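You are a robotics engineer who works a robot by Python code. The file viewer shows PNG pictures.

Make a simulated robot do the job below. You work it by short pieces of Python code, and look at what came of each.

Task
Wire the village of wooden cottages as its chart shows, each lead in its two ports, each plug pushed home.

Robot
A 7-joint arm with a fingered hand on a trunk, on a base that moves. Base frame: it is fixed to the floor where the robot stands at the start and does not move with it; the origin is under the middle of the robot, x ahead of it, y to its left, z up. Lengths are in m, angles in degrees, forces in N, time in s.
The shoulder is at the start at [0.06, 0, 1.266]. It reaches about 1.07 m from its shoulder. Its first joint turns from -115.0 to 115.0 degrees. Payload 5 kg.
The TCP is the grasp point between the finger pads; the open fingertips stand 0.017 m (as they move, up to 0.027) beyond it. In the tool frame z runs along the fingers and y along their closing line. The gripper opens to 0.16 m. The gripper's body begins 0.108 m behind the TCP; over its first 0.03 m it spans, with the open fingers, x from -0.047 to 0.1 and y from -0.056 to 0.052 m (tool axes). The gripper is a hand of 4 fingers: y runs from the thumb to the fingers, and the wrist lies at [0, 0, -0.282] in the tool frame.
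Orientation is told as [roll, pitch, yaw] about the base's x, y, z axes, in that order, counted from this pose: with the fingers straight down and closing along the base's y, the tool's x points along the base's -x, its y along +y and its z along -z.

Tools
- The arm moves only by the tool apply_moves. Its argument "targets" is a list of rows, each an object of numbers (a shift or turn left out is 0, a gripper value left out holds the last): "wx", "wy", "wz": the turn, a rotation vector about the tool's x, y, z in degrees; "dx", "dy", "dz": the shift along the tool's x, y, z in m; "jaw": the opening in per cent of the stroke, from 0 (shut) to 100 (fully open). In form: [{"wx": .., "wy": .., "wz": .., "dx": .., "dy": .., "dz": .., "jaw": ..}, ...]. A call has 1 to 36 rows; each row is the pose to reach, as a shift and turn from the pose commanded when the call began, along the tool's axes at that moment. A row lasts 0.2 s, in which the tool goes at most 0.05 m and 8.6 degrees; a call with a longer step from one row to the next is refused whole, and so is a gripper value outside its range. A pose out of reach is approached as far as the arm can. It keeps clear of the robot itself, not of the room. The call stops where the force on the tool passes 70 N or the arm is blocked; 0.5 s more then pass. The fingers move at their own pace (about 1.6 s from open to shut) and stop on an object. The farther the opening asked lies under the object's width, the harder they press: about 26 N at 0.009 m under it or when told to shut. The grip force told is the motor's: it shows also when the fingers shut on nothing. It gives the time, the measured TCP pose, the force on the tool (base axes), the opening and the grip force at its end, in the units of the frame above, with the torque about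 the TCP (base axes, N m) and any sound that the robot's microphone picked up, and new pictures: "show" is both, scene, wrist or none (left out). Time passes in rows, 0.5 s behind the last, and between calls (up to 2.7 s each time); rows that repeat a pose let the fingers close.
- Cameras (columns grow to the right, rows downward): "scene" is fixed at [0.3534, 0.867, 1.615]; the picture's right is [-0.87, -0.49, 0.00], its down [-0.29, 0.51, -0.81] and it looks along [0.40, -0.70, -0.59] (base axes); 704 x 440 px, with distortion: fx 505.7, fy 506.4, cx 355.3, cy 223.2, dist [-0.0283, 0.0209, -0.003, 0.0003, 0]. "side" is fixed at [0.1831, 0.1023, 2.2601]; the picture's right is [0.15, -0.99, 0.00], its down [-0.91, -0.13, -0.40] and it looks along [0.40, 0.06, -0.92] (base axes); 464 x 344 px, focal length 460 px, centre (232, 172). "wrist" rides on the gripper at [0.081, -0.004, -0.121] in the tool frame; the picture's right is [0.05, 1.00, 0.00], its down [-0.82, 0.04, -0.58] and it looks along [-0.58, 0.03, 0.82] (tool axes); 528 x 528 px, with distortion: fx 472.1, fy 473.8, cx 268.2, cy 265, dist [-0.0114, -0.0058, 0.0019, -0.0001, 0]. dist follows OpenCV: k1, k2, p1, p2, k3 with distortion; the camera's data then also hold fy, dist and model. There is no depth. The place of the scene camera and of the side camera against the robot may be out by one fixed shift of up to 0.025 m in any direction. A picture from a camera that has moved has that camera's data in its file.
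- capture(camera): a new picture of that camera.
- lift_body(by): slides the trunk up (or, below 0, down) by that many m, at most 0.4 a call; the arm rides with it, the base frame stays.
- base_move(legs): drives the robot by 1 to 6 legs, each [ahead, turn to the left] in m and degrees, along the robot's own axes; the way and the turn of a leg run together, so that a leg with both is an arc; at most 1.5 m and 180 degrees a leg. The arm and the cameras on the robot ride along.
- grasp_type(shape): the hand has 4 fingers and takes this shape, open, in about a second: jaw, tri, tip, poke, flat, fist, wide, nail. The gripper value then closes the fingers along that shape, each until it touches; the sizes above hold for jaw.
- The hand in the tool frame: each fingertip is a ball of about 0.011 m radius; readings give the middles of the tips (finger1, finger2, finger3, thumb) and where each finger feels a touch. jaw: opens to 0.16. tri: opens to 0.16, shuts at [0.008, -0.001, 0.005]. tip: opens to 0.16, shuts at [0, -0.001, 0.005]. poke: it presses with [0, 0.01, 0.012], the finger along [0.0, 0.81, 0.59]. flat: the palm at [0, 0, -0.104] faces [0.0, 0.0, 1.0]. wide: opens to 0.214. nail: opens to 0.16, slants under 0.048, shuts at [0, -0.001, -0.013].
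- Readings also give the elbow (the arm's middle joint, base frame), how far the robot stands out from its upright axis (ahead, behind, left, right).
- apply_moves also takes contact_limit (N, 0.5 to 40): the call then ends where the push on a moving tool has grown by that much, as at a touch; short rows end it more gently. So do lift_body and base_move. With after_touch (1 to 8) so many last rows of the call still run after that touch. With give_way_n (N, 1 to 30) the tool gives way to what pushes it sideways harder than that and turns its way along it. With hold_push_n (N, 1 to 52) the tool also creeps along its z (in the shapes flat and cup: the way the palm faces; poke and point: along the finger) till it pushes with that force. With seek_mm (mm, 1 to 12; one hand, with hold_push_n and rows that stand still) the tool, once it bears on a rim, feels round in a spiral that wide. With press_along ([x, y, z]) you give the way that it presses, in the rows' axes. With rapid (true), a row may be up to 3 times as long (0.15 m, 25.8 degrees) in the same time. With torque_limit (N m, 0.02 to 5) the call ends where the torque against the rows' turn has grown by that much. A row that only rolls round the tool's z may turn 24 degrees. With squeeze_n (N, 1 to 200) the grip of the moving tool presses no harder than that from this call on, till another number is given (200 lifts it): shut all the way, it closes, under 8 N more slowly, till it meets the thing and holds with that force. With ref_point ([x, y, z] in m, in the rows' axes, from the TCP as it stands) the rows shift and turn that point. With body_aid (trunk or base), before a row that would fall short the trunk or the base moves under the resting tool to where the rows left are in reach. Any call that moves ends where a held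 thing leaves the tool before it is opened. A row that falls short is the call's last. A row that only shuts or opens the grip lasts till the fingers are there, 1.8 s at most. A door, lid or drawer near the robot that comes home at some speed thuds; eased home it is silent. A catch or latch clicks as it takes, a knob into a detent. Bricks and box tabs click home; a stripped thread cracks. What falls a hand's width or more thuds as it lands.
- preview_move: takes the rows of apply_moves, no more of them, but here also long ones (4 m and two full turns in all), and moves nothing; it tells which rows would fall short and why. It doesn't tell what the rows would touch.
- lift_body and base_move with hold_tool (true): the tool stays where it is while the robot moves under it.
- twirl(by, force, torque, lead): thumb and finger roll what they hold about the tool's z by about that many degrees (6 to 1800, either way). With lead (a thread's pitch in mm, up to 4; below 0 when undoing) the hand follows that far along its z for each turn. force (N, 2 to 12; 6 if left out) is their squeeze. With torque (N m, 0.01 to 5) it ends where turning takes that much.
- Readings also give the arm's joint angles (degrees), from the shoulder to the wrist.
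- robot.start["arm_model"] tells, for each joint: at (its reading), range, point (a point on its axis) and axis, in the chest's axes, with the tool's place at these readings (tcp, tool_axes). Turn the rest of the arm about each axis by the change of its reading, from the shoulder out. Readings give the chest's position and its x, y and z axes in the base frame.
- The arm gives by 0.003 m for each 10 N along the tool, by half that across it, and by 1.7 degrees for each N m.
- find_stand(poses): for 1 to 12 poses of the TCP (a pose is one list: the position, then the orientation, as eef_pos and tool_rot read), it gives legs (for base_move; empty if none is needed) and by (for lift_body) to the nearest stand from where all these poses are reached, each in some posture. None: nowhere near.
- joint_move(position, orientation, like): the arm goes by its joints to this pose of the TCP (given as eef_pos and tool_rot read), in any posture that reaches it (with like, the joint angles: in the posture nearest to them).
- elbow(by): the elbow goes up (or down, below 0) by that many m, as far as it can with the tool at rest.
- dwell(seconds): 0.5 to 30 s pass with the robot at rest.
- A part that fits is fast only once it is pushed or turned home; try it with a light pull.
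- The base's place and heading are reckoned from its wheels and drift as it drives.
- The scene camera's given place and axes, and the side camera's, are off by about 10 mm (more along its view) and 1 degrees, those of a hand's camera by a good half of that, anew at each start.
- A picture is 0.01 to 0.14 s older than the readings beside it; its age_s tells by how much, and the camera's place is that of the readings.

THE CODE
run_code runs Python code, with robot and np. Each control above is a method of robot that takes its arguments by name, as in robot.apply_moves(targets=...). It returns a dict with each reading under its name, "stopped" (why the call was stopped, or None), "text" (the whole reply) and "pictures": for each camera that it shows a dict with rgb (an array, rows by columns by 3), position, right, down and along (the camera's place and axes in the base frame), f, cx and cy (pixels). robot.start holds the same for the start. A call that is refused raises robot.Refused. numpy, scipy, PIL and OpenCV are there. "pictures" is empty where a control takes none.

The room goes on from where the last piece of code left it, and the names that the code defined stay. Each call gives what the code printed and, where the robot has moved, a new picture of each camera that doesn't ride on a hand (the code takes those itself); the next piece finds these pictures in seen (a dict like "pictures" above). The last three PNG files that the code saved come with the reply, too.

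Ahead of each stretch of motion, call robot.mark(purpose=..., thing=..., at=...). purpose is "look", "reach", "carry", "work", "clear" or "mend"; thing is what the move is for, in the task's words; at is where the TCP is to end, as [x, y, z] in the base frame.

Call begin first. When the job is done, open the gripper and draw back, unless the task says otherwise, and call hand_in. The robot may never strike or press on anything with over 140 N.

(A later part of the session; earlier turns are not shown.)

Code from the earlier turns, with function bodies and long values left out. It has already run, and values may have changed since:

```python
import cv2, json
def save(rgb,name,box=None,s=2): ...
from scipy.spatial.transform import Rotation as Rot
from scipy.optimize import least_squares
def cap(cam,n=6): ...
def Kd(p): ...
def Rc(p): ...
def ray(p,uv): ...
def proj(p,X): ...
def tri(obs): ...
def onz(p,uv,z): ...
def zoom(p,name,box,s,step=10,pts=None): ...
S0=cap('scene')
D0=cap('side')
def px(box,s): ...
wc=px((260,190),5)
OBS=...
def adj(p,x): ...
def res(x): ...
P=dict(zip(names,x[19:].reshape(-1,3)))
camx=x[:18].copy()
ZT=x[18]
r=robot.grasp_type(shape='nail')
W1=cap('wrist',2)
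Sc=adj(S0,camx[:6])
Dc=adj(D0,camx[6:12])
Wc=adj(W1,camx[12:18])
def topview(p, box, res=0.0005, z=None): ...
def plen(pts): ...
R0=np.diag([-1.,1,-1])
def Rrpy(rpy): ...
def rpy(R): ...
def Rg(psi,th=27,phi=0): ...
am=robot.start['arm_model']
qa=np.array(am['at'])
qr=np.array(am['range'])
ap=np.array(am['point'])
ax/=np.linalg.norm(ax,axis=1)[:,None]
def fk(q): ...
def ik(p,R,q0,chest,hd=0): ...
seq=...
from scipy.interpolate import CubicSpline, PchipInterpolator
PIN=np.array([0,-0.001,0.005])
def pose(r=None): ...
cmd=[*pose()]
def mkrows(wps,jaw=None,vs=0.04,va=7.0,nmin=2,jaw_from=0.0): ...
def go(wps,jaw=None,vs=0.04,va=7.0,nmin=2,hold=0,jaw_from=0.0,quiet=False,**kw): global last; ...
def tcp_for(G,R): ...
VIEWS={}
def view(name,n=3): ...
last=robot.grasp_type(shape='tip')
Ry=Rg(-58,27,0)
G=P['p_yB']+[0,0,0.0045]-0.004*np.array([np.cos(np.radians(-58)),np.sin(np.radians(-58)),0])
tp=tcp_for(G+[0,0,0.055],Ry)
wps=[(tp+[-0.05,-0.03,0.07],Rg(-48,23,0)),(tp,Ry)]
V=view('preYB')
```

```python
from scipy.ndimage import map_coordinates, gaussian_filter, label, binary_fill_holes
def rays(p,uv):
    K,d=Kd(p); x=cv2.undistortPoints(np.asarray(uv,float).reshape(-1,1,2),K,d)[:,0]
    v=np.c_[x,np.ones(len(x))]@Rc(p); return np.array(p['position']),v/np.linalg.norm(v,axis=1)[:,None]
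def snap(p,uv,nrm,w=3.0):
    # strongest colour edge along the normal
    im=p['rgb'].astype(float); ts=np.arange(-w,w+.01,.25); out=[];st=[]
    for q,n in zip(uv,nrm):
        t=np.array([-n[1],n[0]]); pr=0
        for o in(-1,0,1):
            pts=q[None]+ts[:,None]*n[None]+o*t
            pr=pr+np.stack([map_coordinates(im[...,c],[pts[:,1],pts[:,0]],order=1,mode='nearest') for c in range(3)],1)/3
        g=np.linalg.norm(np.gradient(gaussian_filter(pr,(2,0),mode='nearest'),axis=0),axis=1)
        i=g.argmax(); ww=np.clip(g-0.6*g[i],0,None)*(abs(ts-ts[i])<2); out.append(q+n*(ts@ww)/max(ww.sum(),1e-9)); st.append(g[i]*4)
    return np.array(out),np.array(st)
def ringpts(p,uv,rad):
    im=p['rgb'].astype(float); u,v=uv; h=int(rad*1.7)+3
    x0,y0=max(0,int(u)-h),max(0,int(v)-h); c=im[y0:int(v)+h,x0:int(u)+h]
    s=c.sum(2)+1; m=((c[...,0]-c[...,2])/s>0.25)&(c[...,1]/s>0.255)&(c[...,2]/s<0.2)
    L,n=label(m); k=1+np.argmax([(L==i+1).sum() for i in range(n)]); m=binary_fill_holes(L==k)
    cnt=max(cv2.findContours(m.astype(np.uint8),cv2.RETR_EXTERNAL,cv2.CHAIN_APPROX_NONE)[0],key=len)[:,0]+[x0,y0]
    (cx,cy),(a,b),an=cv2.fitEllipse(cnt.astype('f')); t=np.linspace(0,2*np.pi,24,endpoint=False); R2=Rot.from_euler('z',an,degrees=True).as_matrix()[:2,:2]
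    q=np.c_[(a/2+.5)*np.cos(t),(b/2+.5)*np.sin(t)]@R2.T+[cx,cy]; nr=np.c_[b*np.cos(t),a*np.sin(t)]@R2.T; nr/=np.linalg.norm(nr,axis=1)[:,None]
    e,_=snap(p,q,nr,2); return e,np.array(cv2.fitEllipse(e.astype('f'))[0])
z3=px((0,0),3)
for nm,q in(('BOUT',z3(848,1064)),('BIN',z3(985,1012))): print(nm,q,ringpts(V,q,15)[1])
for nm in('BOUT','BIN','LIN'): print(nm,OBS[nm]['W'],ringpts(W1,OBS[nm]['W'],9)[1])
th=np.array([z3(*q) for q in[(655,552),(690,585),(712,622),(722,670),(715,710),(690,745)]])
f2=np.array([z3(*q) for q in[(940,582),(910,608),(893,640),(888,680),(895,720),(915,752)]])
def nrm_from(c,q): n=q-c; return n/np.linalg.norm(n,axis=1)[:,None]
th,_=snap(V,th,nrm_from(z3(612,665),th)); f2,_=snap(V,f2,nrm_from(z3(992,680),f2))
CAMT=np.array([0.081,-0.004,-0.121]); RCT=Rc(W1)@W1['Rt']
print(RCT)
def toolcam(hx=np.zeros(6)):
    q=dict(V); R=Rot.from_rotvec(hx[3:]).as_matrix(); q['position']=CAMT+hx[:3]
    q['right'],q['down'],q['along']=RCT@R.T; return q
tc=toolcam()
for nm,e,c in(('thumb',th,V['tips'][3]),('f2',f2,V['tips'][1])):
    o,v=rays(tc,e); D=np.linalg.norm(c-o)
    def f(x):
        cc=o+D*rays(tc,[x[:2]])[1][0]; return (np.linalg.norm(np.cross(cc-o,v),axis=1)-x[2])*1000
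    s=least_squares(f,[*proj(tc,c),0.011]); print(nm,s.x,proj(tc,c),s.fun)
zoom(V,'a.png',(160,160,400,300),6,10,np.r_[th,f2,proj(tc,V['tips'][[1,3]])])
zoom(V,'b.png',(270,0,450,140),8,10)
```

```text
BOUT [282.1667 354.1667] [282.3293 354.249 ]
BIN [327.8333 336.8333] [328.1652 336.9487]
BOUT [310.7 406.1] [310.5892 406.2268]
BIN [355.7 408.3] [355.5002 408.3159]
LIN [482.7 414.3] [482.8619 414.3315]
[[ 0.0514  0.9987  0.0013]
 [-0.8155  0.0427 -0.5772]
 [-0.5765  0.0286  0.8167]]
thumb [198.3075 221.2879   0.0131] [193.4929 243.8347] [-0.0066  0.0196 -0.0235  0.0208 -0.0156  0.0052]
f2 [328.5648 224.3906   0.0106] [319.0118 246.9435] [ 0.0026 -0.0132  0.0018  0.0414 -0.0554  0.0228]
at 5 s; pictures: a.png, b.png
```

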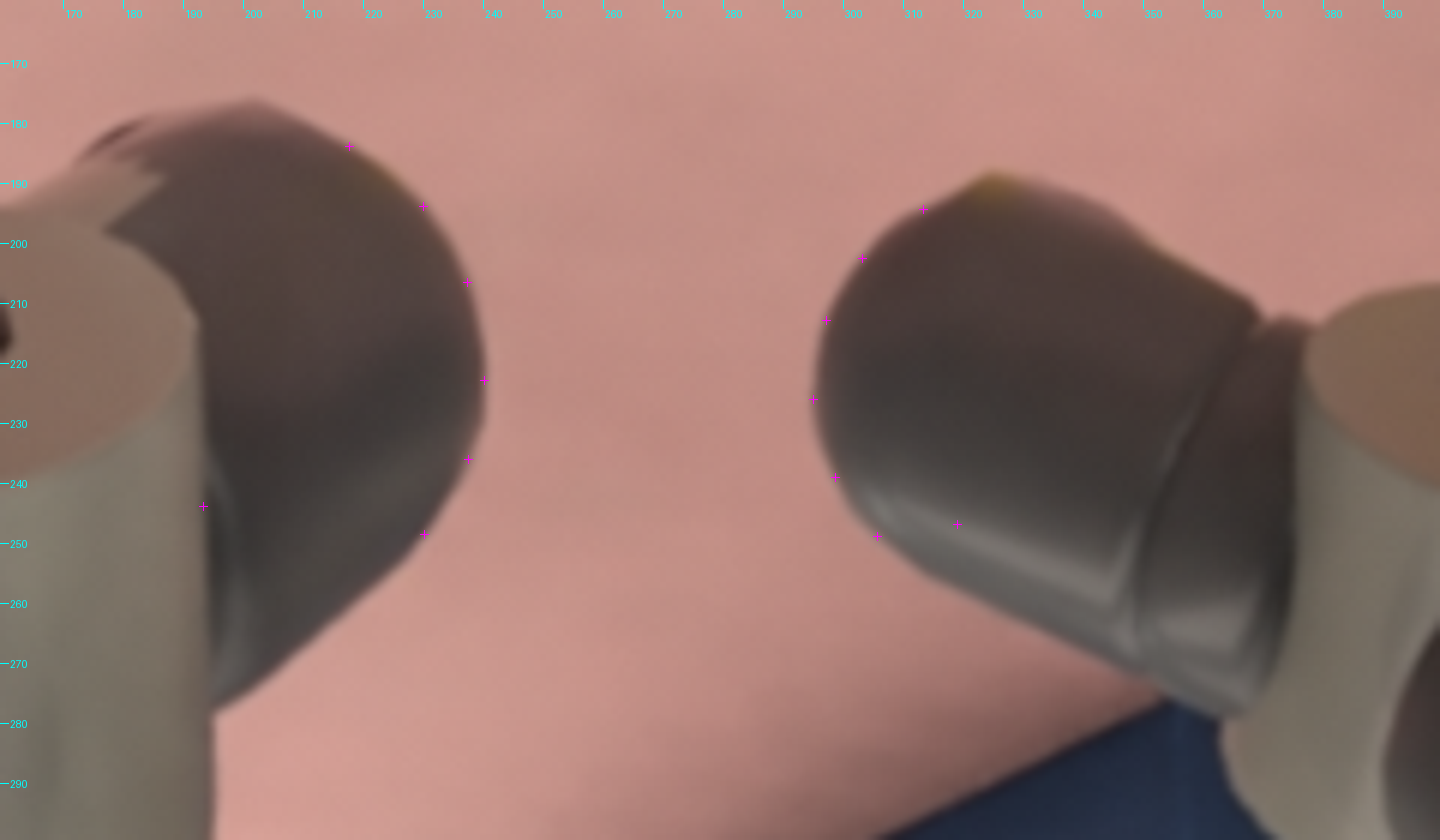

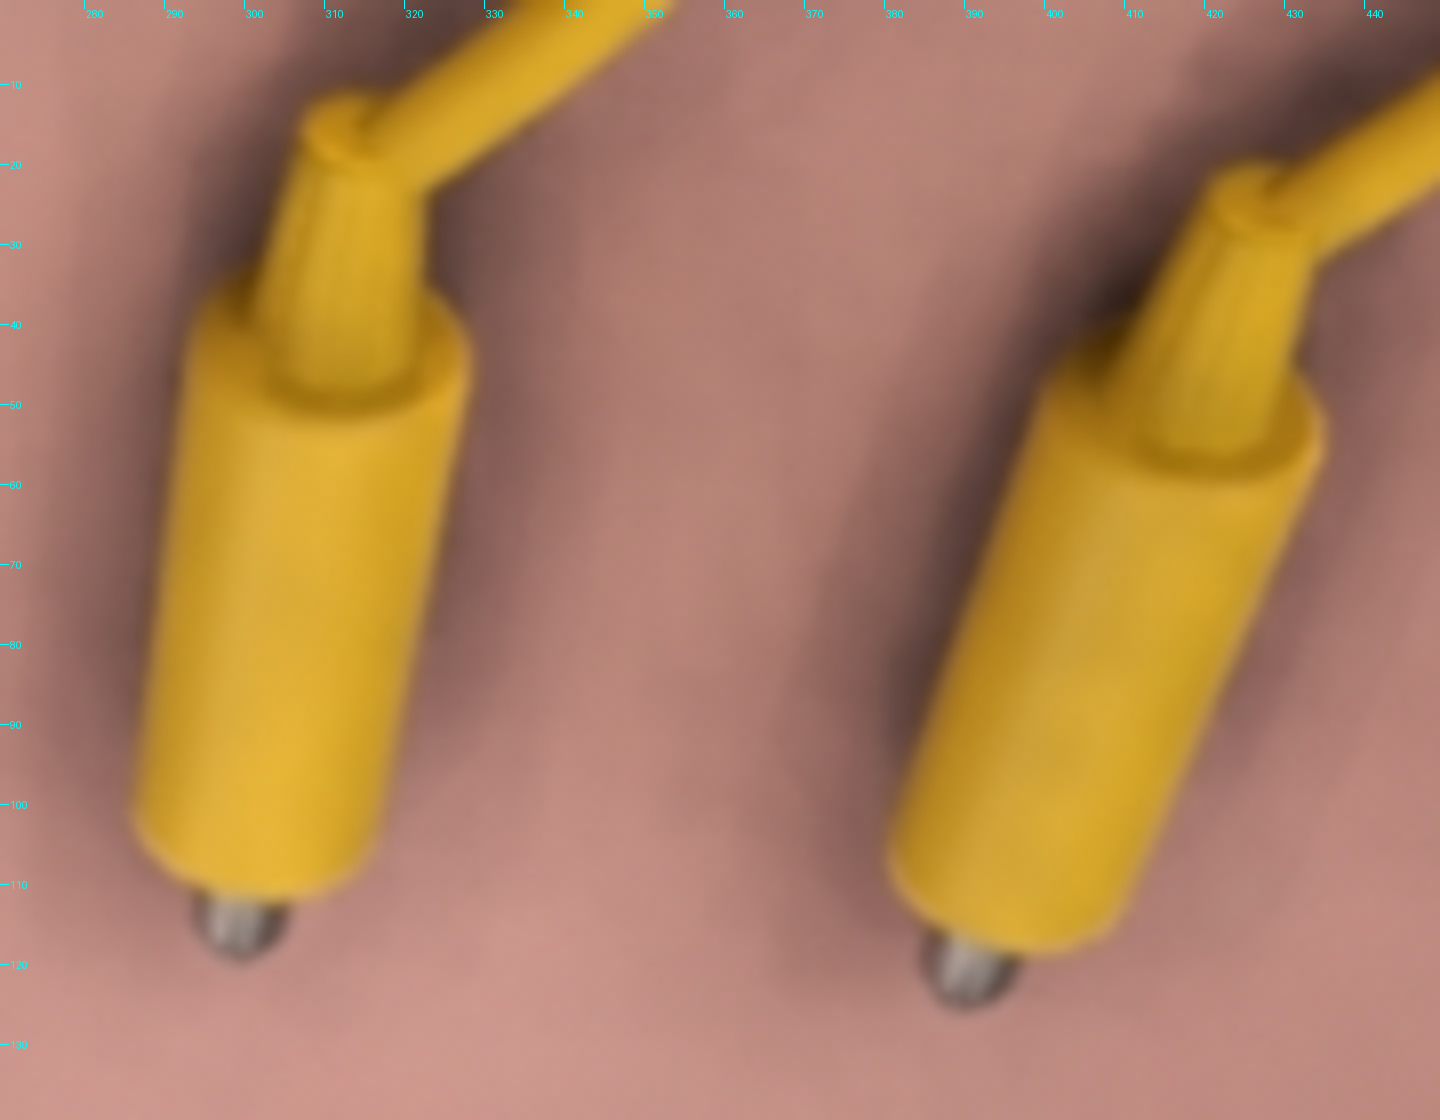

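```python
last=robot.dwell(seconds=0.5); print(last['text'])
V2=view('preYB2'); print(V2['position'],V['position'],V2['Rt'].T@(V2['position']-V2['tcp']), Rc(V2)@V2['Rt'])
th2,_=snap(V2,th,nrm_from(z3(612,665),th)); f22,_=snap(V2,f2,nrm_from(z3(992,680),f2))
print((th2-th).mean(0),(f22-f2).mean(0),proj(tc,V2['tips'][[3,1]]))
```

```text
time_s: 5.5
eef_pos: [0.7116, 0.0434, 0.9435]
tool_rot: [-0.2, -27.2, -57.9]
wrist_force: [0.3, 0.2, 0.0]
mean force: [0.02, 0.04, 0.37]
wrist_torque: [0.0, 0.0, -0.01]
opening: 0.02
finger_force: 0.0
shape: tip
fingertips: [[0.0305, 0.1217, -0.0119], [-0.0005, 0.0198, 0.0061], [-0.0303, 0.1227, -0.0121], [-0.0001, -0.0221, 0.0043]]
joint angles: [-38.3, 57.4, -34.2, 89.9, -6.2, 36.9, -24.3]
elbow: [0.3422, 0.1939, 1.4496]
trunk travel left (down, up): [-0.875, 0.115]
robot x, y, heading: [0.0, -0.0023, -0.2]
stands out: [0.844, 0.302, 0.345, 0.345]
chest position: [-0.0008, -0.0001, 1.2668]
chest axes: [[1.0, 0.0, -0.0002], [0.0, 1.0, -0.0002], [0.0002, 0.0002, 1.0]]
[0.642  0.1496 1.0136] [0.6418 0.1499 1.0136] [ 0.0809 -0.0029 -0.1204] [[ 0.0493  0.9988  0.0001]
 [-0.8163  0.0403 -0.5762]
 [-0.5754  0.0282  0.8173]]
[ 1.4795 -0.3569] [-0.3099  0.4584] [[198.0742 242.8267]
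 [329.7375 246.6119]]
at 5 s; pictures: scene, side
```

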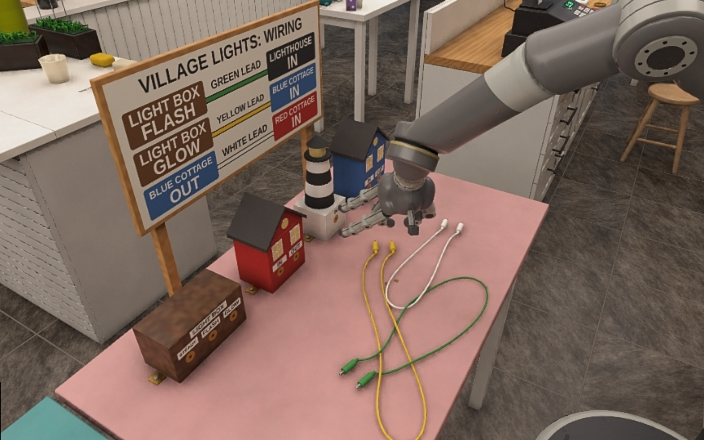

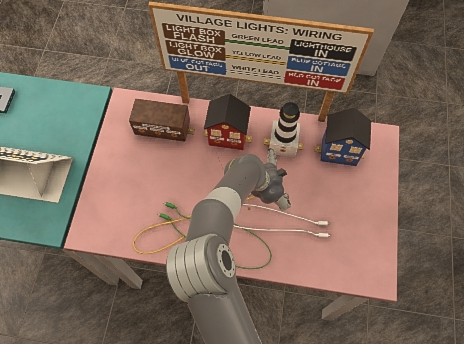

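```python
V=V2
def fixw(p,hx,dx=None):
    # correct a wrist picture's pose by the hand-eye error hx (camera axes)
    q=dict(p); C=Rc(p); R=Rot.from_rotvec(hx[3:6]).as_matrix()
    q['position']=np.array(p['position'])+C.T@hx[:3]; q['right'],q['down'],q['along']=R.T@C
    return adj(q,dx) if dx is not None else q
TC=toolcam(); TC['position']=np.array([0.081,-0.0035,-0.1207])
TC['right'],TC['down'],TC['along']=0.5*(RCT+Rc(V)@V['Rt'])
for nm in('BOUT','BIN','LIN'): OBS[nm]['W']=ringpts(W1,OBS[nm]['W'],9)[1]
OBS['BOUT']['preYB2']=ringpts(V,z3(848,1064),15)[1]; OBS['BIN']['preYB2']=ringpts(V,z3(985,1012),15)[1]
OBS['t_blueR']['preYB2']=z3(791,963)
z8=px((270,0),8)
OBS['p_yB']['preYB2']=z8(296,574); OBS['p_yA']['preYB2']=z8(1098,632); OBS['p_wA']['preYB2']=z3(101,556)
OBS['p_yB']['W']=proj(Wc,[0.80-432*0.0002,0.10-318*0.0002,ZT+.006]); OBS['p_yA']['W']=proj(Wc,[0.80-267*0.0002,0.10-215*0.0002,ZT+.006])
OBS['winI']=dict(W=wc(456,1287),preYB2=z3(950,1245)); OBS['winI2']=dict(W=wc(596,1293),preYB2=z3(1049,1227))
OBS['winO']=dict(W=wc(193,1273),preYB2=z3(803,1277)); OBS['winO2']=dict(W=wc(336,1279),preYB2=z3(878,1262))
OBS['winI']['W']=wc(454,1285)
VIEWS['W']=W1
TIPOBS=[(th2,V['tips'][3],0.013),(f22,V['tips'][1],0.011)]
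EXTRA=[]
def bundle(verbose=True):
    global P,HX,ZT,Sc,Dc,camx,DV
    names=list(OBS); vn=sorted({c for n in names for c in OBS[n]}-{'S','D'})
    base=dict(S=S0,D=D0,**{k:VIEWS[k] for k in vn})
    X0=np.array([P[n] if n in P else tri([(base[c],uv) for c,uv in OBS[n].items()])[0] for n in names]); k0=19+6*len(vn)
    bycam={c:[(i,OBS[n][c],(0.5 if c in 'SD' else 0.6 if n.isupper() else 1.2)*(3 if n in('chartTL','redge_peak') else 1)) for i,n in enumerate(names) if c in OBS[n]] for c in base}
    def mk(x):
        cs=dict(S=adj(S0,x[:6]),D=adj(D0,x[6:12]))
        for i,k in enumerate(vn): cs[k]=fixw(base[k],x[12:18],x[19+6*i:25+6*i])
        return cs
    def res(x):
        cs=mk(x); zt=x[18]; X=x[k0:].reshape(-1,3); r=[]
        for c,l in bycam.items():
            r+=list(((np.atleast_2d(proj(cs[c],X[[a[0] for a in l]]))-np.array([a[1] for a in l]))/np.array([a[2] for a in l])[:,None]).ravel())
        for n,Q in zip(names,X):
            if n.startswith('t_') or n=='spot': r.append((Q[2]-zt)/0.0007)
            if n.startswith('p_'): r.append((Q[2]-zt-0.0063)/0.0005)
        zs=np.array([Q[2] for n,Q in zip(names,X) if n.isupper()]); r+=list((zs-zs.mean())/0.0005)
        for i,(st,sr) in enumerate([(0.015,1),(0.015,1),(0.005,0.6)]):
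            r+=list(x[6*i:6*i+3]/st)+list(x[6*i+3:6*i+6]/np.radians(sr))
        for i in range(len(vn)): r+=list(x[19+6*i:22+6*i]/0.0006)+list(x[22+6*i:25+6*i]/np.radians(0.1))
        t=fixw(TC,x[12:18])
        for e,c,rad in TIPOBS:
            o,v=rays(t,e); r+=list((np.linalg.norm(np.cross(c-o,v),axis=1)-rad)/0.0012)
        for f in EXTRA: r+=list(np.atleast_1d(f(zt,dict(zip(names,X)))))
        return np.array(r)
    s=least_squares(res,np.r_[camx[:12],HX,ZT,np.zeros(6*len(vn)),X0.ravel()],x_scale=0.001); x=s.x
    sd=np.sqrt(np.diag(np.linalg.inv(s.jac.T@s.jac)))
    camx=x[:18].copy();HX=x[12:18].copy();ZT=x[18];P.update(zip(names,x[k0:].reshape(-1,3)));cs=mk(x);Sc=cs['S'];Dc=cs['D'];DV={k:x[19+6*i:25+6*i] for i,k in enumerate(vn)}
    print('cost',s.cost,'ZT',ZT,sd[18],'HX',HX[:3]*1000,np.degrees(HX[3:]),'sd',sd[12:15]*1000,np.degrees(sd[15:18]))
    if verbose:
        for n in names:
            if n.isupper() or n.startswith('p_') or verbose>1: print(n,P[n],{c:np.round(proj(cs[c],P[n])-uv,1).tolist() for c,uv in OBS[n].items()})
        print({k:(np.round(v[:3]*1000,1),np.round(np.degrees(v[3:]),2)) for k,v in DV.items()})
HX=np.zeros(6); bundle(2)
```

```text
cost 19.389070177528353 ZT 0.86008981292903 0.0019491552611791074 HX [-1.4417  7.661   3.6795] [ 0.3428  0.238  -0.3454] sd [0.6914 0.9249 3.1266] [0.2092 0.2049 0.2633]
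STEADY [0.8789 0.5378 0.8995] {'S': [0.1, -0.1], 'D': [-0.2, -0.1]}
FLASH [0.8776 0.4813 0.8996] {'S': [0.0, 0.0], 'D': [0.0, -0.1]}
GLOW [0.8775 0.4249 0.8996] {'S': [-0.0, 0.0], 'D': [0.1, 0.0]}
RIN [0.8754 0.2772 0.8996] {'S': [-0.0, -0.0], 'D': [0.0, 0.1]}
ROUT [0.8748 0.2206 0.8996] {'S': [-0.1, -0.0], 'D': [0.0, 0.2]}
LIN [0.8727 0.0558 0.8994] {'S': [-0.1, -0.2], 'D': [0.2, 0.2], 'W': [0.2, 0.1]}
BIN [ 0.8698 -0.108   0.8997] {'S': [0.4, -0.2], 'D': [0.4, 0.2], 'W': [0.0, 0.1], 'preYB2': [0.2, -0.3]}
BOUT [ 0.8689 -0.1644  0.8996] {'S': [0.3, -0.1], 'D': [0.2, -0.0], 'W': [0.1, 0.0], 'preYB2': [0.2, -0.1]}
t_boxL [0.8823 0.57   0.8601] {'S': [0.2, 0.1], 'D': [-0.1, -0.3]}
t_boxR [0.8791 0.3921 0.8601] {'S': [-0.0, -0.0], 'D': [0.0, 0.1]}
boxTFL [0.8816 0.5703 0.952 ] {'S': [-0.0, -0.0], 'D': [0.0, 0.1]}
boxTFR [0.8801 0.3914 0.9509] {'S': [-0.2, -0.1], 'D': [0.0, 0.3]}
boxTBL [0.9676 0.5701 0.951 ] {'S': [-0.1, -0.1], 'D': [0.1, 0.3]}
boxTBR [0.9661 0.391  0.9542] {'S': [-0.1, -0.0], 'D': [0.0, 0.1]}
t_redL [0.877 0.308 0.86 ] {'S': [0.1, -0.1], 'D': [-0.2, -0.1]}
t_redR [0.8753 0.1882 0.86  ] {'S': [0.0, -0.2], 'D': [-0.2, 0.1]}
t_blueL [ 0.8715 -0.0771  0.8601] {'S': [0.1, 0.0], 'D': [-0.1, -0.2], 'W': [0.0, -0.0]}
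t_blueR [ 0.8696 -0.1956  0.8602] {'S': [-0.2, 0.1], 'D': [0.1, -0.0], 'W': [-0.1, -0.5], 'preYB2': [-0.1, 0.1]}
lhTFR [0.8715 0.0102 0.9349] {'S': [-0.1, -0.1], 'W': [0.1, -0.4]}
p_wA [ 0.6528 -0.097   0.8664] {'S': [-0.5, 0.2], 'D': [-0.1, -0.5], 'W': [-1.0, 0.5], 'preYB2': [-1.1, -0.4]}
p_wB [ 0.6124 -0.1009  0.8665] {'S': [-0.2, 0.3], 'D': [0.2, -0.1], 'W': [-0.2, -0.6]}
p_yA [0.7592 0.0663 0.8665] {'S': [0.2, 0.8], 'D': [-0.5, 0.2], 'preYB2': [0.0, 0.7], 'W': [-0.8, 0.5]}
p_yB [0.7253 0.0456 0.8664] {'S': [-0.0, 0.5], 'D': [-0.3, -0.1], 'preYB2': [-0.3, 0.4], 'W': [-0.2, 0.2]}
p_gA [0.6416 0.3971 0.8664] {'S': [0.1, 0.1], 'D': [0.1, -0.2]}
p_gB [0.6017 0.4077 0.8664] {'S': [0.0, 0.2], 'D': [0.2, -0.1]}
spot [0.6679 0.143  0.8599] {'S': [0.1, -0.3], 'D': [-0.3, 0.0]}
redge_peak [0.8691 0.249  1.0469] {'S': [0.1, 0.0], 'D': [-0.0, -0.1]}
chartTL [1.0248 0.4676 1.344 ] {'S': [0.4, 0.3], 'D': [-0.4, -0.9]}
t_cornerNR [ 0.4448 -0.3296  0.8597] {'S': [0.1, -0.7], 'W': [0.6, -0.2]}
t_cornerFR [ 1.043  -0.3389  0.86  ] {'D': [0.2, 0.1], 'W': [0.6, 0.3]}
winI [ 0.8693 -0.1224  0.9536] {'W': [-0.1, -0.3], 'preYB2': [0.1, 0.2]}
winI2 [ 0.8698 -0.0893  0.9542] {'W': [-0.1, -0.3], 'preYB2': [0.1, 0.1]}
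winO [ 0.8688 -0.1829  0.9536] {'W': [0.0, 0.0], 'preYB2': [-0.0, -0.0]}
winO2 [ 0.8688 -0.1499  0.9539] {'W': [0.0, 0.0], 'preYB2': [-0.0, -0.0]}
{'W': (array([ 0.1,  0. , -0.1]), array([ 0.01, -0.02, -0.  ])), 'preYB2': (array([-0.1, -0.1,  0.1]), array([0.01, 0.03, 0.  ]))}
at 5 s; pictures: none, as the robot has not moved
```

```python
PR,PL=0.0065,0.029
def dirv(psi,el=0): a,e=np.radians([psi,el]); return np.array([np.cos(a)*np.cos(e),np.sin(a)*np.cos(e),np.sin(e)])
def circ(c,d,r,n=48):
    a=np.cross(d,[0.1,0.2,1]);a/=np.linalg.norm(a);b=np.cross(d,a);t=np.linspace(0,2*np.pi,n,endpoint=False)
    return c+r*(np.outer(np.cos(t),a)+np.outer(np.sin(t),b))
def cylsdf(o,v,F,d,r,L,bev=0.0005):
    c=F-d*L/2; t0=v@(c-o); lo=t0-0.03; hi=t0+0.03
    def sd(t):
        q=o+v*t[:,None]-c; a=q@d; rr=np.linalg.norm(q-np.outer(a,d),axis=1); A=abs(a)-L/2+bev; B=rr-r+bev
        return np.hypot(np.maximum(A,0),np.maximum(B,0))+np.minimum(np.maximum(A,B),0)-bev
    for _ in range(45):
        m1=lo+(hi-lo)*.382;m2=lo+(hi-lo)*.618;k=sd(m1)<sd(m2);hi=np.where(k,m2,hi);lo=np.where(k,lo,m1)
    return sd((lo+hi)/2)
def outline(p,F,d,r,L,step=2.5):
    q=proj(p,np.r_[circ(F,d,r),circ(F-d*L,d,r)]); h=cv2.convexHull(q.astype('f'))[:,0].astype(float); h=np.r_[h,h[:1]]
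    s=np.r_[0,np.cumsum(np.linalg.norm(np.diff(h,axis=0),axis=1))]; t=np.arange(0,s[-1],step)
    f=lambda t:np.c_[np.interp(t%s[-1],s,h[:,0]),np.interp(t%s[-1],s,h[:,1])]
    e=f(t); tg=f(t+1)-f(t-1); n=np.c_[tg[:,1],-tg[:,0]]; n/=np.linalg.norm(n,axis=1)[:,None]
    n*=np.sign(((e-e.mean(0))*n).sum(1))[:,None]; return e,n
def plugedges(p,F,d,w,r=None,L=None,balls=()):
    r=r or PR;L=L or PL; e,n=outline(p,F,d,r,L); o,v=rays(p,e)
    ok=cylsdf(o,v,F-d*L,d,0.0045,0.012)>0.0006
    ok&=(e>3).all(1)&(e<524).all(1)
    for c,rad in balls: ok&=np.linalg.norm(np.cross(c-o,v),axis=1)>rad+0.0008
    e,st=snap(p,e[ok],n[ok],w); return e[st>4]
def fit_table_plug(p,c,psi,free=False,balls=(),ws=(6,3,2)):
    x=np.array([c[0],c[1],psi,PR,PL])
    un=lambda x:(np.array([x[0],x[1],ZT+x[3]])+dirv(x[2])*x[4]/2,dirv(x[2]))
    for w in ws:
        F,d=un(x); e=plugedges(p,F,d,w,x[3],x[4],balls); o,v=rays(p,e); sg=1e-3 if free else 1e-6
        s=least_squares(lambda x:np.r_[cylsdf(o,v,*un(x),x[3],x[4])/0.0002,(x[3]-PR)/sg,(x[4]-PL)/sg/3],x,loss='soft_l1',x_scale=[1e-3,1e-3,2,1e-3,1e-3]); x=s.x
    print('plug',x,'rms mm',np.sqrt(np.mean(s.fun[:-2]**2))*.2,len(e)); return x,e
Vc=fixw(V,HX,DV['preYB2'])
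xB,eB=fit_table_plug(Vc,P['p_yB'],-58,True); xA,eA=fit_table_plug(Vc,P['p_yA'],-58,True); xW,eW=fit_table_plug(Vc,P['p_wA'],-83,True)
zoom(V,'b.png',(270,0,450,140),8,10,np.r_[eA,eB])
for x_ in(xB,xA):
    F=np.array([x_[0],x_[1],ZT+x_[3]])+dirv(x_[2])*x_[4]/2
    print([ (l,proj(Vc,circ(F+dirv(x_[2])*l,dirv(x_[2]),0.00275))[:,1].max().round(1)) for l in (0.008,0.009,0.01,0.011,0.012)])
```

```text
plug [  0.7256   0.0448 -58.8999   0.0064   0.0282] rms mm 0.06591319717880262 72
plug [  0.7594   0.0655 -59.0267   0.0064   0.0282] rms mm 0.06626868867024828 72
plug [  0.6528  -0.0974 -83.5584   0.0063   0.0295] rms mm 0.15471676945354687 43
[(0.008, np.float64(120.4)), (0.009, np.float64(122.1)), (0.01, np.float64(123.8)), (0.011, np.float64(125.5)), (0.012, np.float64(127.1))]
[(0.008, np.float64(126.6)), (0.009, np.float64(128.2)), (0.01, np.float64(129.9)), (0.011, np.float64(131.5)), (0.012, np.float64(133.2))]
at 5 s; pictures: b.png
```

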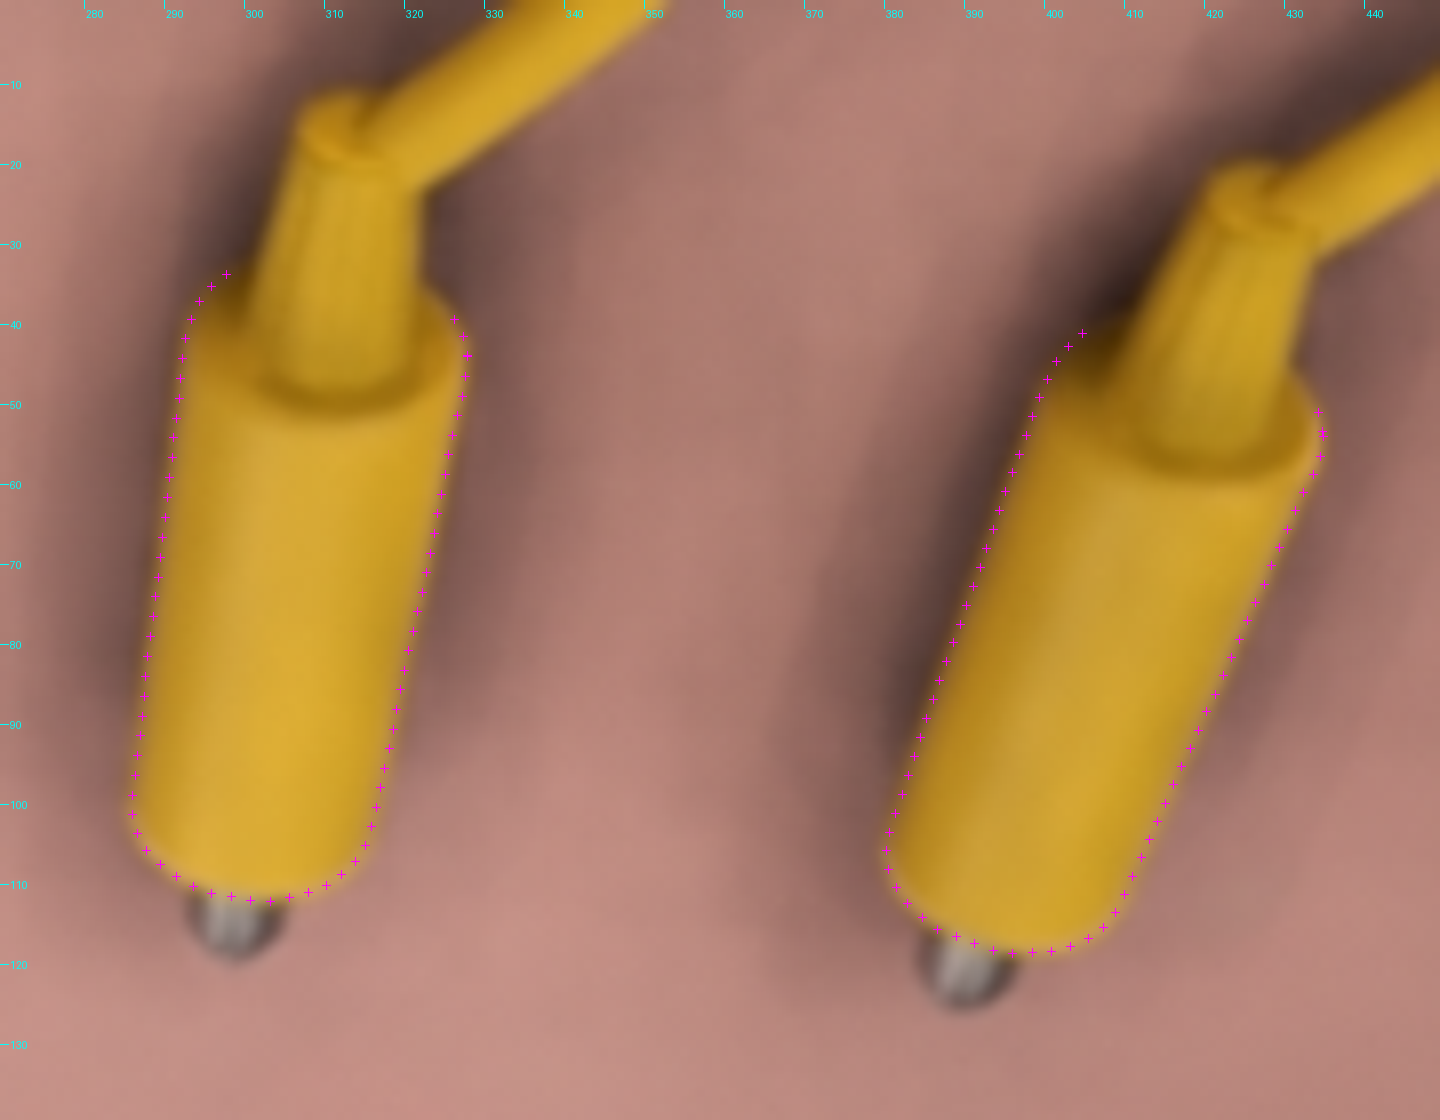

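```python
PR,PL=0.00645,0.0282
def tpose(Vc):
    t=fixw(TC,HX); R=Rc(Vc).T@Rc(t); U,_,Wt=np.linalg.svd(R); R=U@Wt; return Vc['position']-R@t['position'],R
def sync(Vc): cmd[:]=tpose(Vc)
def balls(Vc,tips=None):
    p,R=tpose(Vc); tips=Vc['tips'] if tips is None else tips; return [(p+R@tips[1],0.011),(p+R@tips[3],0.013)]
sync(Vc); print(cmd[0],rpy(cmd[1]),pose()[0])
GAP=np.array([0,0.0,0.005])   # middle of the gap between the pads, tool axes
def grasp_pose(x,h=0.0,back=0.020,side=0.0,th=27,phi=0):
    d=dirv(x[2]); R=Rg(x[2],th,phi); G=np.array([x[0],x[1],ZT+0.0121+h])+d*(PL/2-back)+side*R[:,1]
    return G-R@GAP,R
tp,Ry=grasp_pose(xB,0.012,side=-0.0005); print(tp,[tp+Ry@t for t in V['tips']])
robot.mark(purpose='reach',thing='yellow lead plug',at=list(map(float,grasp_pose(xB)[0])))
go([(tp+[0,0,0.02],Ry),(tp,Ry)],vs=0.02)
V=view('lowYB'); Vc=fixw(V,HX); print(tpose(Vc)[0],tp)
zoom(V,'a.png',(0,0,528,528),3,20)
```

```text
[0.7121 0.0434 0.9432] [ -0.1541 -27.1366 -57.9567] [0.7116 0.0434 0.9435]
[0.7209 0.0515 0.8886] [array([0.8083, 0.1423, 0.8854]), array([0.7395, 0.059 , 0.8834]), array([0.8371, 0.0965, 0.9132]), array([0.7031, 0.0383, 0.8849])]
4 rows time_s: 6.8
eef_pos: [0.7213, 0.0501, 0.8898]
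tool_rot: [0.0, -27.2, -58.8]
wrist_force: [-1.1, 0.3, 0.7]
wrist_torque: [0.03, 0.0, -0.03]
opening: 0.02
finger_force: 0.0
shape: tip
fingertips: [[0.0306, 0.1172, -0.0076], [-0.0005, 0.0198, 0.0061], [-0.0294, 0.1166, -0.0081], [-0.0001, -0.0221, 0.0043]]
joint angles: [-37.2, 64.2, -32.6, 85.4, -4.6, 34.8, -21.0]
elbow: [0.3616, 0.2032, 1.4045]
joints allow a turn about the tool's z of: [240.0, -180.0]
trunk travel left (down, up): [-0.875, 0.115]
robot x, y, heading: [0.0, -0.0023, -0.2]
stands out: [0.85, 0.302, 0.345, 0.345]
chest position: [-0.0008, -0.0002, 1.2668]
chest axes: [[1.0, 0.0, -0.0001], [0.0, 1.0, -0.0001], [0.0001, 0.0001, 1.0]]
err mm [ 0.3726 -1.4077  1.1552]
[0.7194 0.051  0.8883] [0.7209 0.0515 0.8886]
at 7 s; pictures: scene, side, a.png
```

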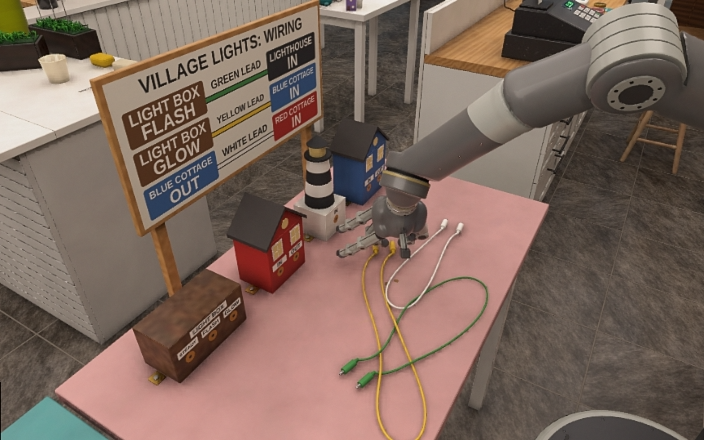

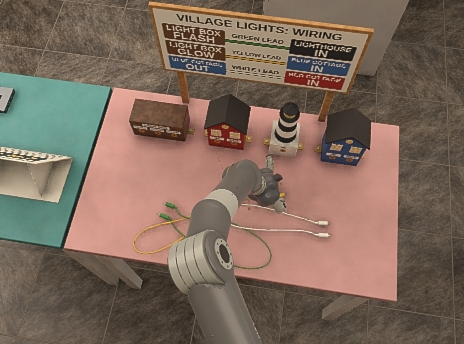

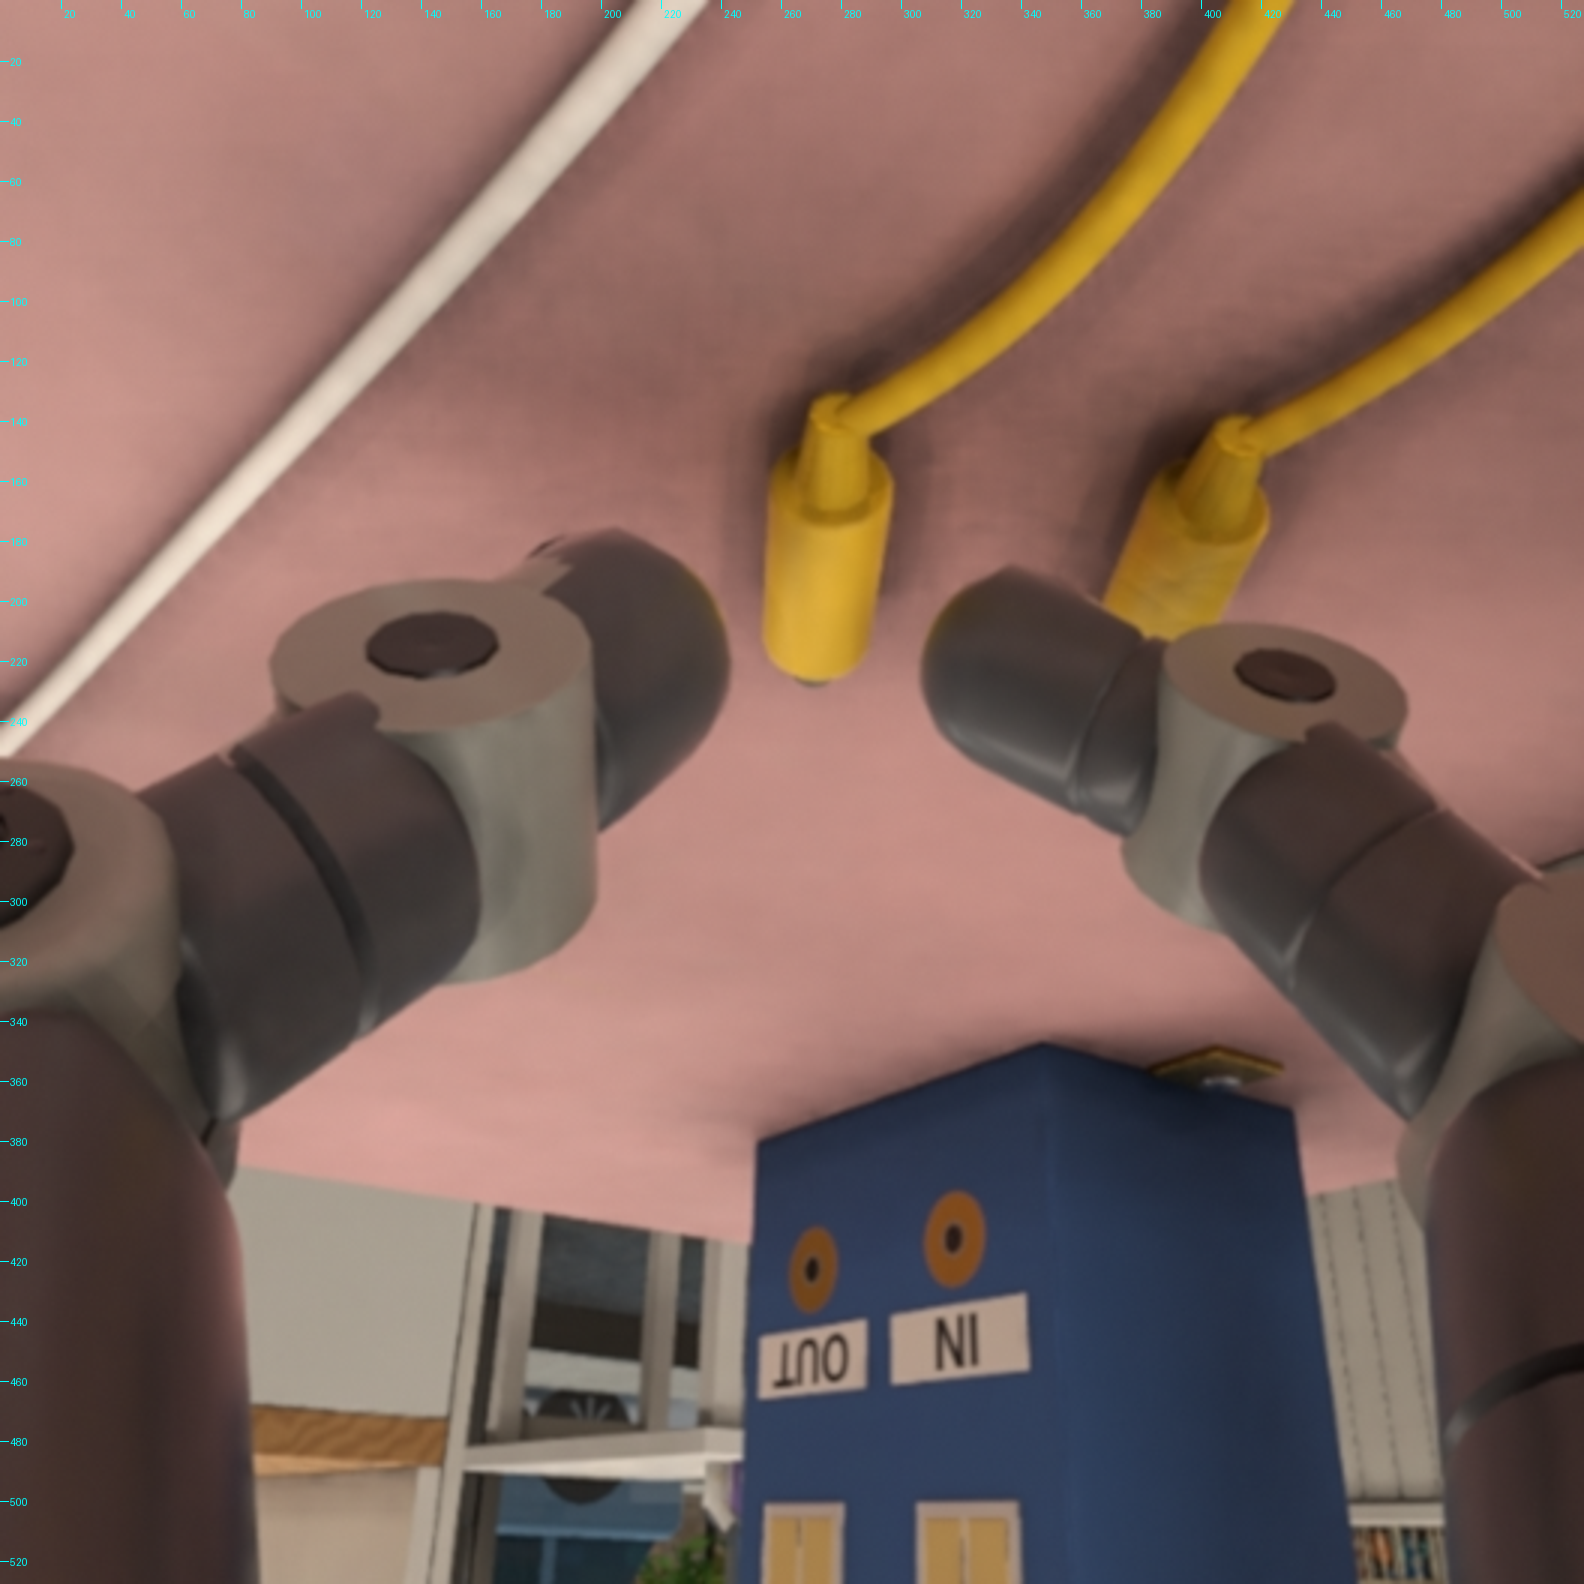

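```python
def tipfit(p,verbose=True):
    t=fixw(TC,HX); out=[]
    for i,rad,a0 in((3,0.013,0),(1,0.011,180)):
        c=np.array([0,-0.022,0.0043]) if i==3 else np.array([0,0.02,0.006]); 
        if 'tips' in p: c=p['tips'][i].copy()
        for w in(12,4,2):
            u=proj(t,c); rp=rad/np.linalg.norm(c-t['position'])*473; an=np.radians(a0+np.arange(-40,41,10)); n=np.c_[np.cos(an),np.sin(an)]
            e,_=snap(p,u+rp*n,n,w); o,v=rays(t,e); c0=c.copy()
            s=least_squares(lambda x:(np.linalg.norm(np.cross(np.r_[x,c0[2]]-o,v),axis=1)-rad)*5000,c[:2],loss='soft_l1',x_scale=1e-3); c=np.r_[s.x,c0[2]]
        out.append(c)
    return np.array(out)
for i in range(4):
    q=robot.capture(camera='wrist'); p=q['pictures']['wrist']; print(q['taken'],p['age_s'],p['position'],tipfit(p).ravel())
print(tipfit(VIEWS['preYB']).ravel(),tipfit(VIEWS['preYB2']).ravel())
for nm,q in(('BOUT',z3(812,1270)),('BIN',z3(954,1239))): OBS[nm]['lowYB']=ringpts(V,q,16)[1]
OBS['t_blueR']['lowYB']=z3(757,1141); OBS['t_blueL']['lowYB']=z3(1043,1042)
OBS['winI']['lowYB']=z3(916,1502); OBS['winI2']['lowYB']=z3(1019,1501); OBS['winO']['lowYB']=z3(764,1504); OBS['winO2']['lowYB']=z3(845,1503)
x2,e2=fit_table_plug(Vc,xB[:2],xB[2],True)
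OBS['p_yB']['lowYB']=proj(Vc,[x2[0],x2[1],ZT+x2[3]]); Vp=fixw(VIEWS['preYB2'],HX,DV['preYB2'])
for n_,x_ in(('p_yB',xB),('p_yA',xA),('p_wA',xW)): OBS[n_]['preYB2']=proj(Vp,[x_[0],x_[1],ZT+x_[3]])
bundle()
```

```text
0.053 [0.6501 0.1578 0.9586] [ 0.     -0.0213  0.0043  0.0004  0.0226  0.006 ]
 0.053 [0.6501 0.1578 0.9586] [ 0.     -0.0213  0.0043  0.0004  0.0226  0.006 ]
 0.053 [0.6501 0.1578 0.9586] [ 0.     -0.0213  0.0043  0.0004  0.0227  0.006 ]
 0.053 [0.6501 0.1578 0.9586] [ 0.     -0.0213  0.0043  0.0004  0.0226  0.006 ]
[ 0.0002 -0.0221  0.0033  0.0005  0.019   0.005 ] [-0.     -0.0213  0.0043  0.0004  0.0226  0.0061]
plug [  0.7246   0.0451 -58.9775   0.0064   0.0279] rms mm 0.05075722012551928 70
cost 18.04196763510451 ZT 0.8603731340089221 0.0017610666238922277 HX [-1.3354  7.6271  3.3547] [ 0.3211  0.2062 -0.4255] sd [0.684  0.868  3.0704] [0.1786 0.2012 0.2492]
STEADY [0.8781 0.5374 0.8997] {'S': [0.1, -0.1], 'D': [-0.2, -0.1]}
FLASH [0.8768 0.4809 0.8998] {'S': [0.0, 0.0], 'D': [0.0, -0.1]}
GLOW [0.8768 0.4244 0.8998] {'S': [-0.0, 0.0], 'D': [0.1, 0.0]}
RIN [0.8748 0.2768 0.8998] {'S': [-0.1, 0.0], 'D': [0.0, 0.1]}
ROUT [0.8742 0.2202 0.8998] {'S': [-0.1, -0.0], 'D': [0.0, 0.2]}
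LIN [0.8721 0.0556 0.8996] {'S': [-0.0, -0.2], 'D': [0.2, 0.2], 'W': [0.2, 0.1]}
BIN [ 0.8695 -0.1081  0.8998] {'S': [0.3, -0.2], 'D': [0.3, 0.2], 'W': [0.0, 0.1], 'preYB2': [0.2, -0.2], 'lowYB': [0.0, -0.1]}
BOUT [ 0.8687 -0.1645  0.8998] {'S': [0.3, -0.1], 'D': [0.2, -0.0], 'W': [0.1, -0.0], 'preYB2': [0.1, -0.1], 'lowYB': [-0.0, -0.0]}
p_wA [ 0.652  -0.0974  0.8667] {'S': [-0.4, 0.3], 'D': [-0.1, -0.3], 'W': [-0.8, 0.2], 'preYB2': [-0.7, -0.1]}
p_wB [ 0.612  -0.1013  0.8668] {'S': [-0.2, 0.3], 'D': [0.2, -0.1], 'W': [-0.2, -0.6]}
p_yA [0.7589 0.0657 0.8668] {'S': [0.1, 0.7], 'D': [-0.4, 0.1], 'preYB2': [-0.1, 0.4], 'W': [-0.9, 0.7]}
p_yB [0.7249 0.045  0.8667] {'S': [-0.0, 0.4], 'D': [-0.2, -0.2], 'preYB2': [-0.3, -0.2], 'W': [-0.4, 0.4], 'lowYB': [-0.0, 0.5]}
p_gA [0.6409 0.3965 0.8667] {'S': [0.1, 0.1], 'D': [0.1, -0.2]}
p_gB [0.601  0.407  0.8667] {'S': [0.0, 0.2], 'D': [0.2, -0.1]}
{'W': (array([ 0.1,  0. , -0.1]), array([ 0.01, -0.01, -0.02])), 'lowYB': (array([ 0.3, -0.1,  0.1]), array([0.  , 0.  , 0.03])), 'preYB2': (array([-0.3, -0. ,  0. ]), array([-0.  ,  0.02, -0.02]))}
at 7 s; pictures: none, as the robot has not moved
```

```python
def tipedges(p):
    t=fixw(TC,HX); out=[]
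    for c,rad,a0 in zip(tipfit(p),(0.013,0.011),(0,180)):
        u=proj(t,c); rp=rad/np.linalg.norm(c-t['position'])*473; an=np.radians(a0+np.arange(-40,41,16)); n=np.c_[np.cos(an),np.sin(an)]
        out.append(snap(p,u+rp*n,n,2)[0])
    return out
a,b=tipedges(V); TIPOBS=[(a,np.array([0,-0.0226,0.0043]),0.013),(b,np.array([0,0.0210,0.006]),0.011)]
bundle(False)
Vc=fixw(V,HX,DV['lowYB']); xB,e2=fit_table_plug(Vc,xB[:2],xB[2]); sync(Vc)
tf=tipfit(V); print(tf); GAP=np.array([0,(tf[0,1]+0.013+tf[1,1]-0.011)/2,0.005]); print(GAP)
tp,Ry=grasp_pose(xB,-0.005,side=-0.0003); print(cmd[0],rpy(cmd[1]),tp,cmd[1].T@(tp-cmd[0]))
z0=cmd[0][2]-last['eef_pos'][2]
go([(tp+[0,0,0.011],Ry),(tp,Ry)],vs=0.003,contact_limit=3)
V=view('tYB'); Vc=fixw(V,HX); print(tpose(Vc)[0],tp,tipfit(V))
zoom(V,'a.png',(130,110,430,330),5,10)
```

```text
cost 15.88100065960392 ZT 0.8593037222438447 0.0017775290223117038 HX [-2.7751  7.4968  6.165 ] [ 0.3488  0.2102 -0.4305] sd [0.6657 0.9707 2.891 ] [0.1786 0.1997 0.2496]
plug [  0.7245   0.0431 -58.8664   0.0064   0.0282] rms mm 0.07590578690187828 71
[[-0.0002 -0.0226  0.0043]
 [ 0.0003  0.021   0.0061]]
[0.     0.0002 0.005 ]
[0.7197 0.051  0.8885] [  0.1589 -27.2331 -58.7255] [0.7198 0.0498 0.8709] [ 0.0071 -0.0005  0.0162]
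7 rows time_s: 8.4
eef_pos: [0.7196, 0.0502, 0.8809]
tool_rot: [0.1, -26.7, -59.2]
wrist_force: [-0.1, 1.3, 1.4]
wrist_torque: [-0.01, 0.02, 0.02]
opening: 0.02
finger_force: 0.2
shape: tip
fingertips: [[0.0294, 0.1239, -0.0149], [-0.0005, 0.0198, 0.0061], [-0.0303, 0.124, -0.0146], [-0.0001, -0.0221, 0.0043]]
touch: [-, -, -, [0.0076, -0.0252, 0.0185]]
joint angles: [-36.4, 65.2, -31.9, 84.6, -4.3, 34.7, -20.8]
elbow: [0.3673, 0.2004, 1.3989]
joints allow a turn about the tool's z of: [240.0, -180.0]
trunk travel left (down, up): [-0.875, 0.115]
robot x, y, heading: [0.0, -0.0023, -0.2]
stands out: [0.856, 0.302, 0.345, 0.345]
chest position: [-0.001, -0.0002, 1.2668]
chest axes: [[1.0, 0.0, 0.0], [0.0, 1.0, -0.0001], [0.0, 0.0001, 1.0]]
stopped in row 6: the force on the tool changed by as much as was asked; the commanded pose now lies on the row's line, as far along as the tool got
err mm [-0.2371  0.3632 10.0412]
[0.7194 0.05   0.8795] [0.7198 0.0498 0.8709] [[-0.0002 -0.0225  0.0043]
 [ 0.0003  0.021   0.0061]]
at 8 s; pictures: scene, side, a.png
```

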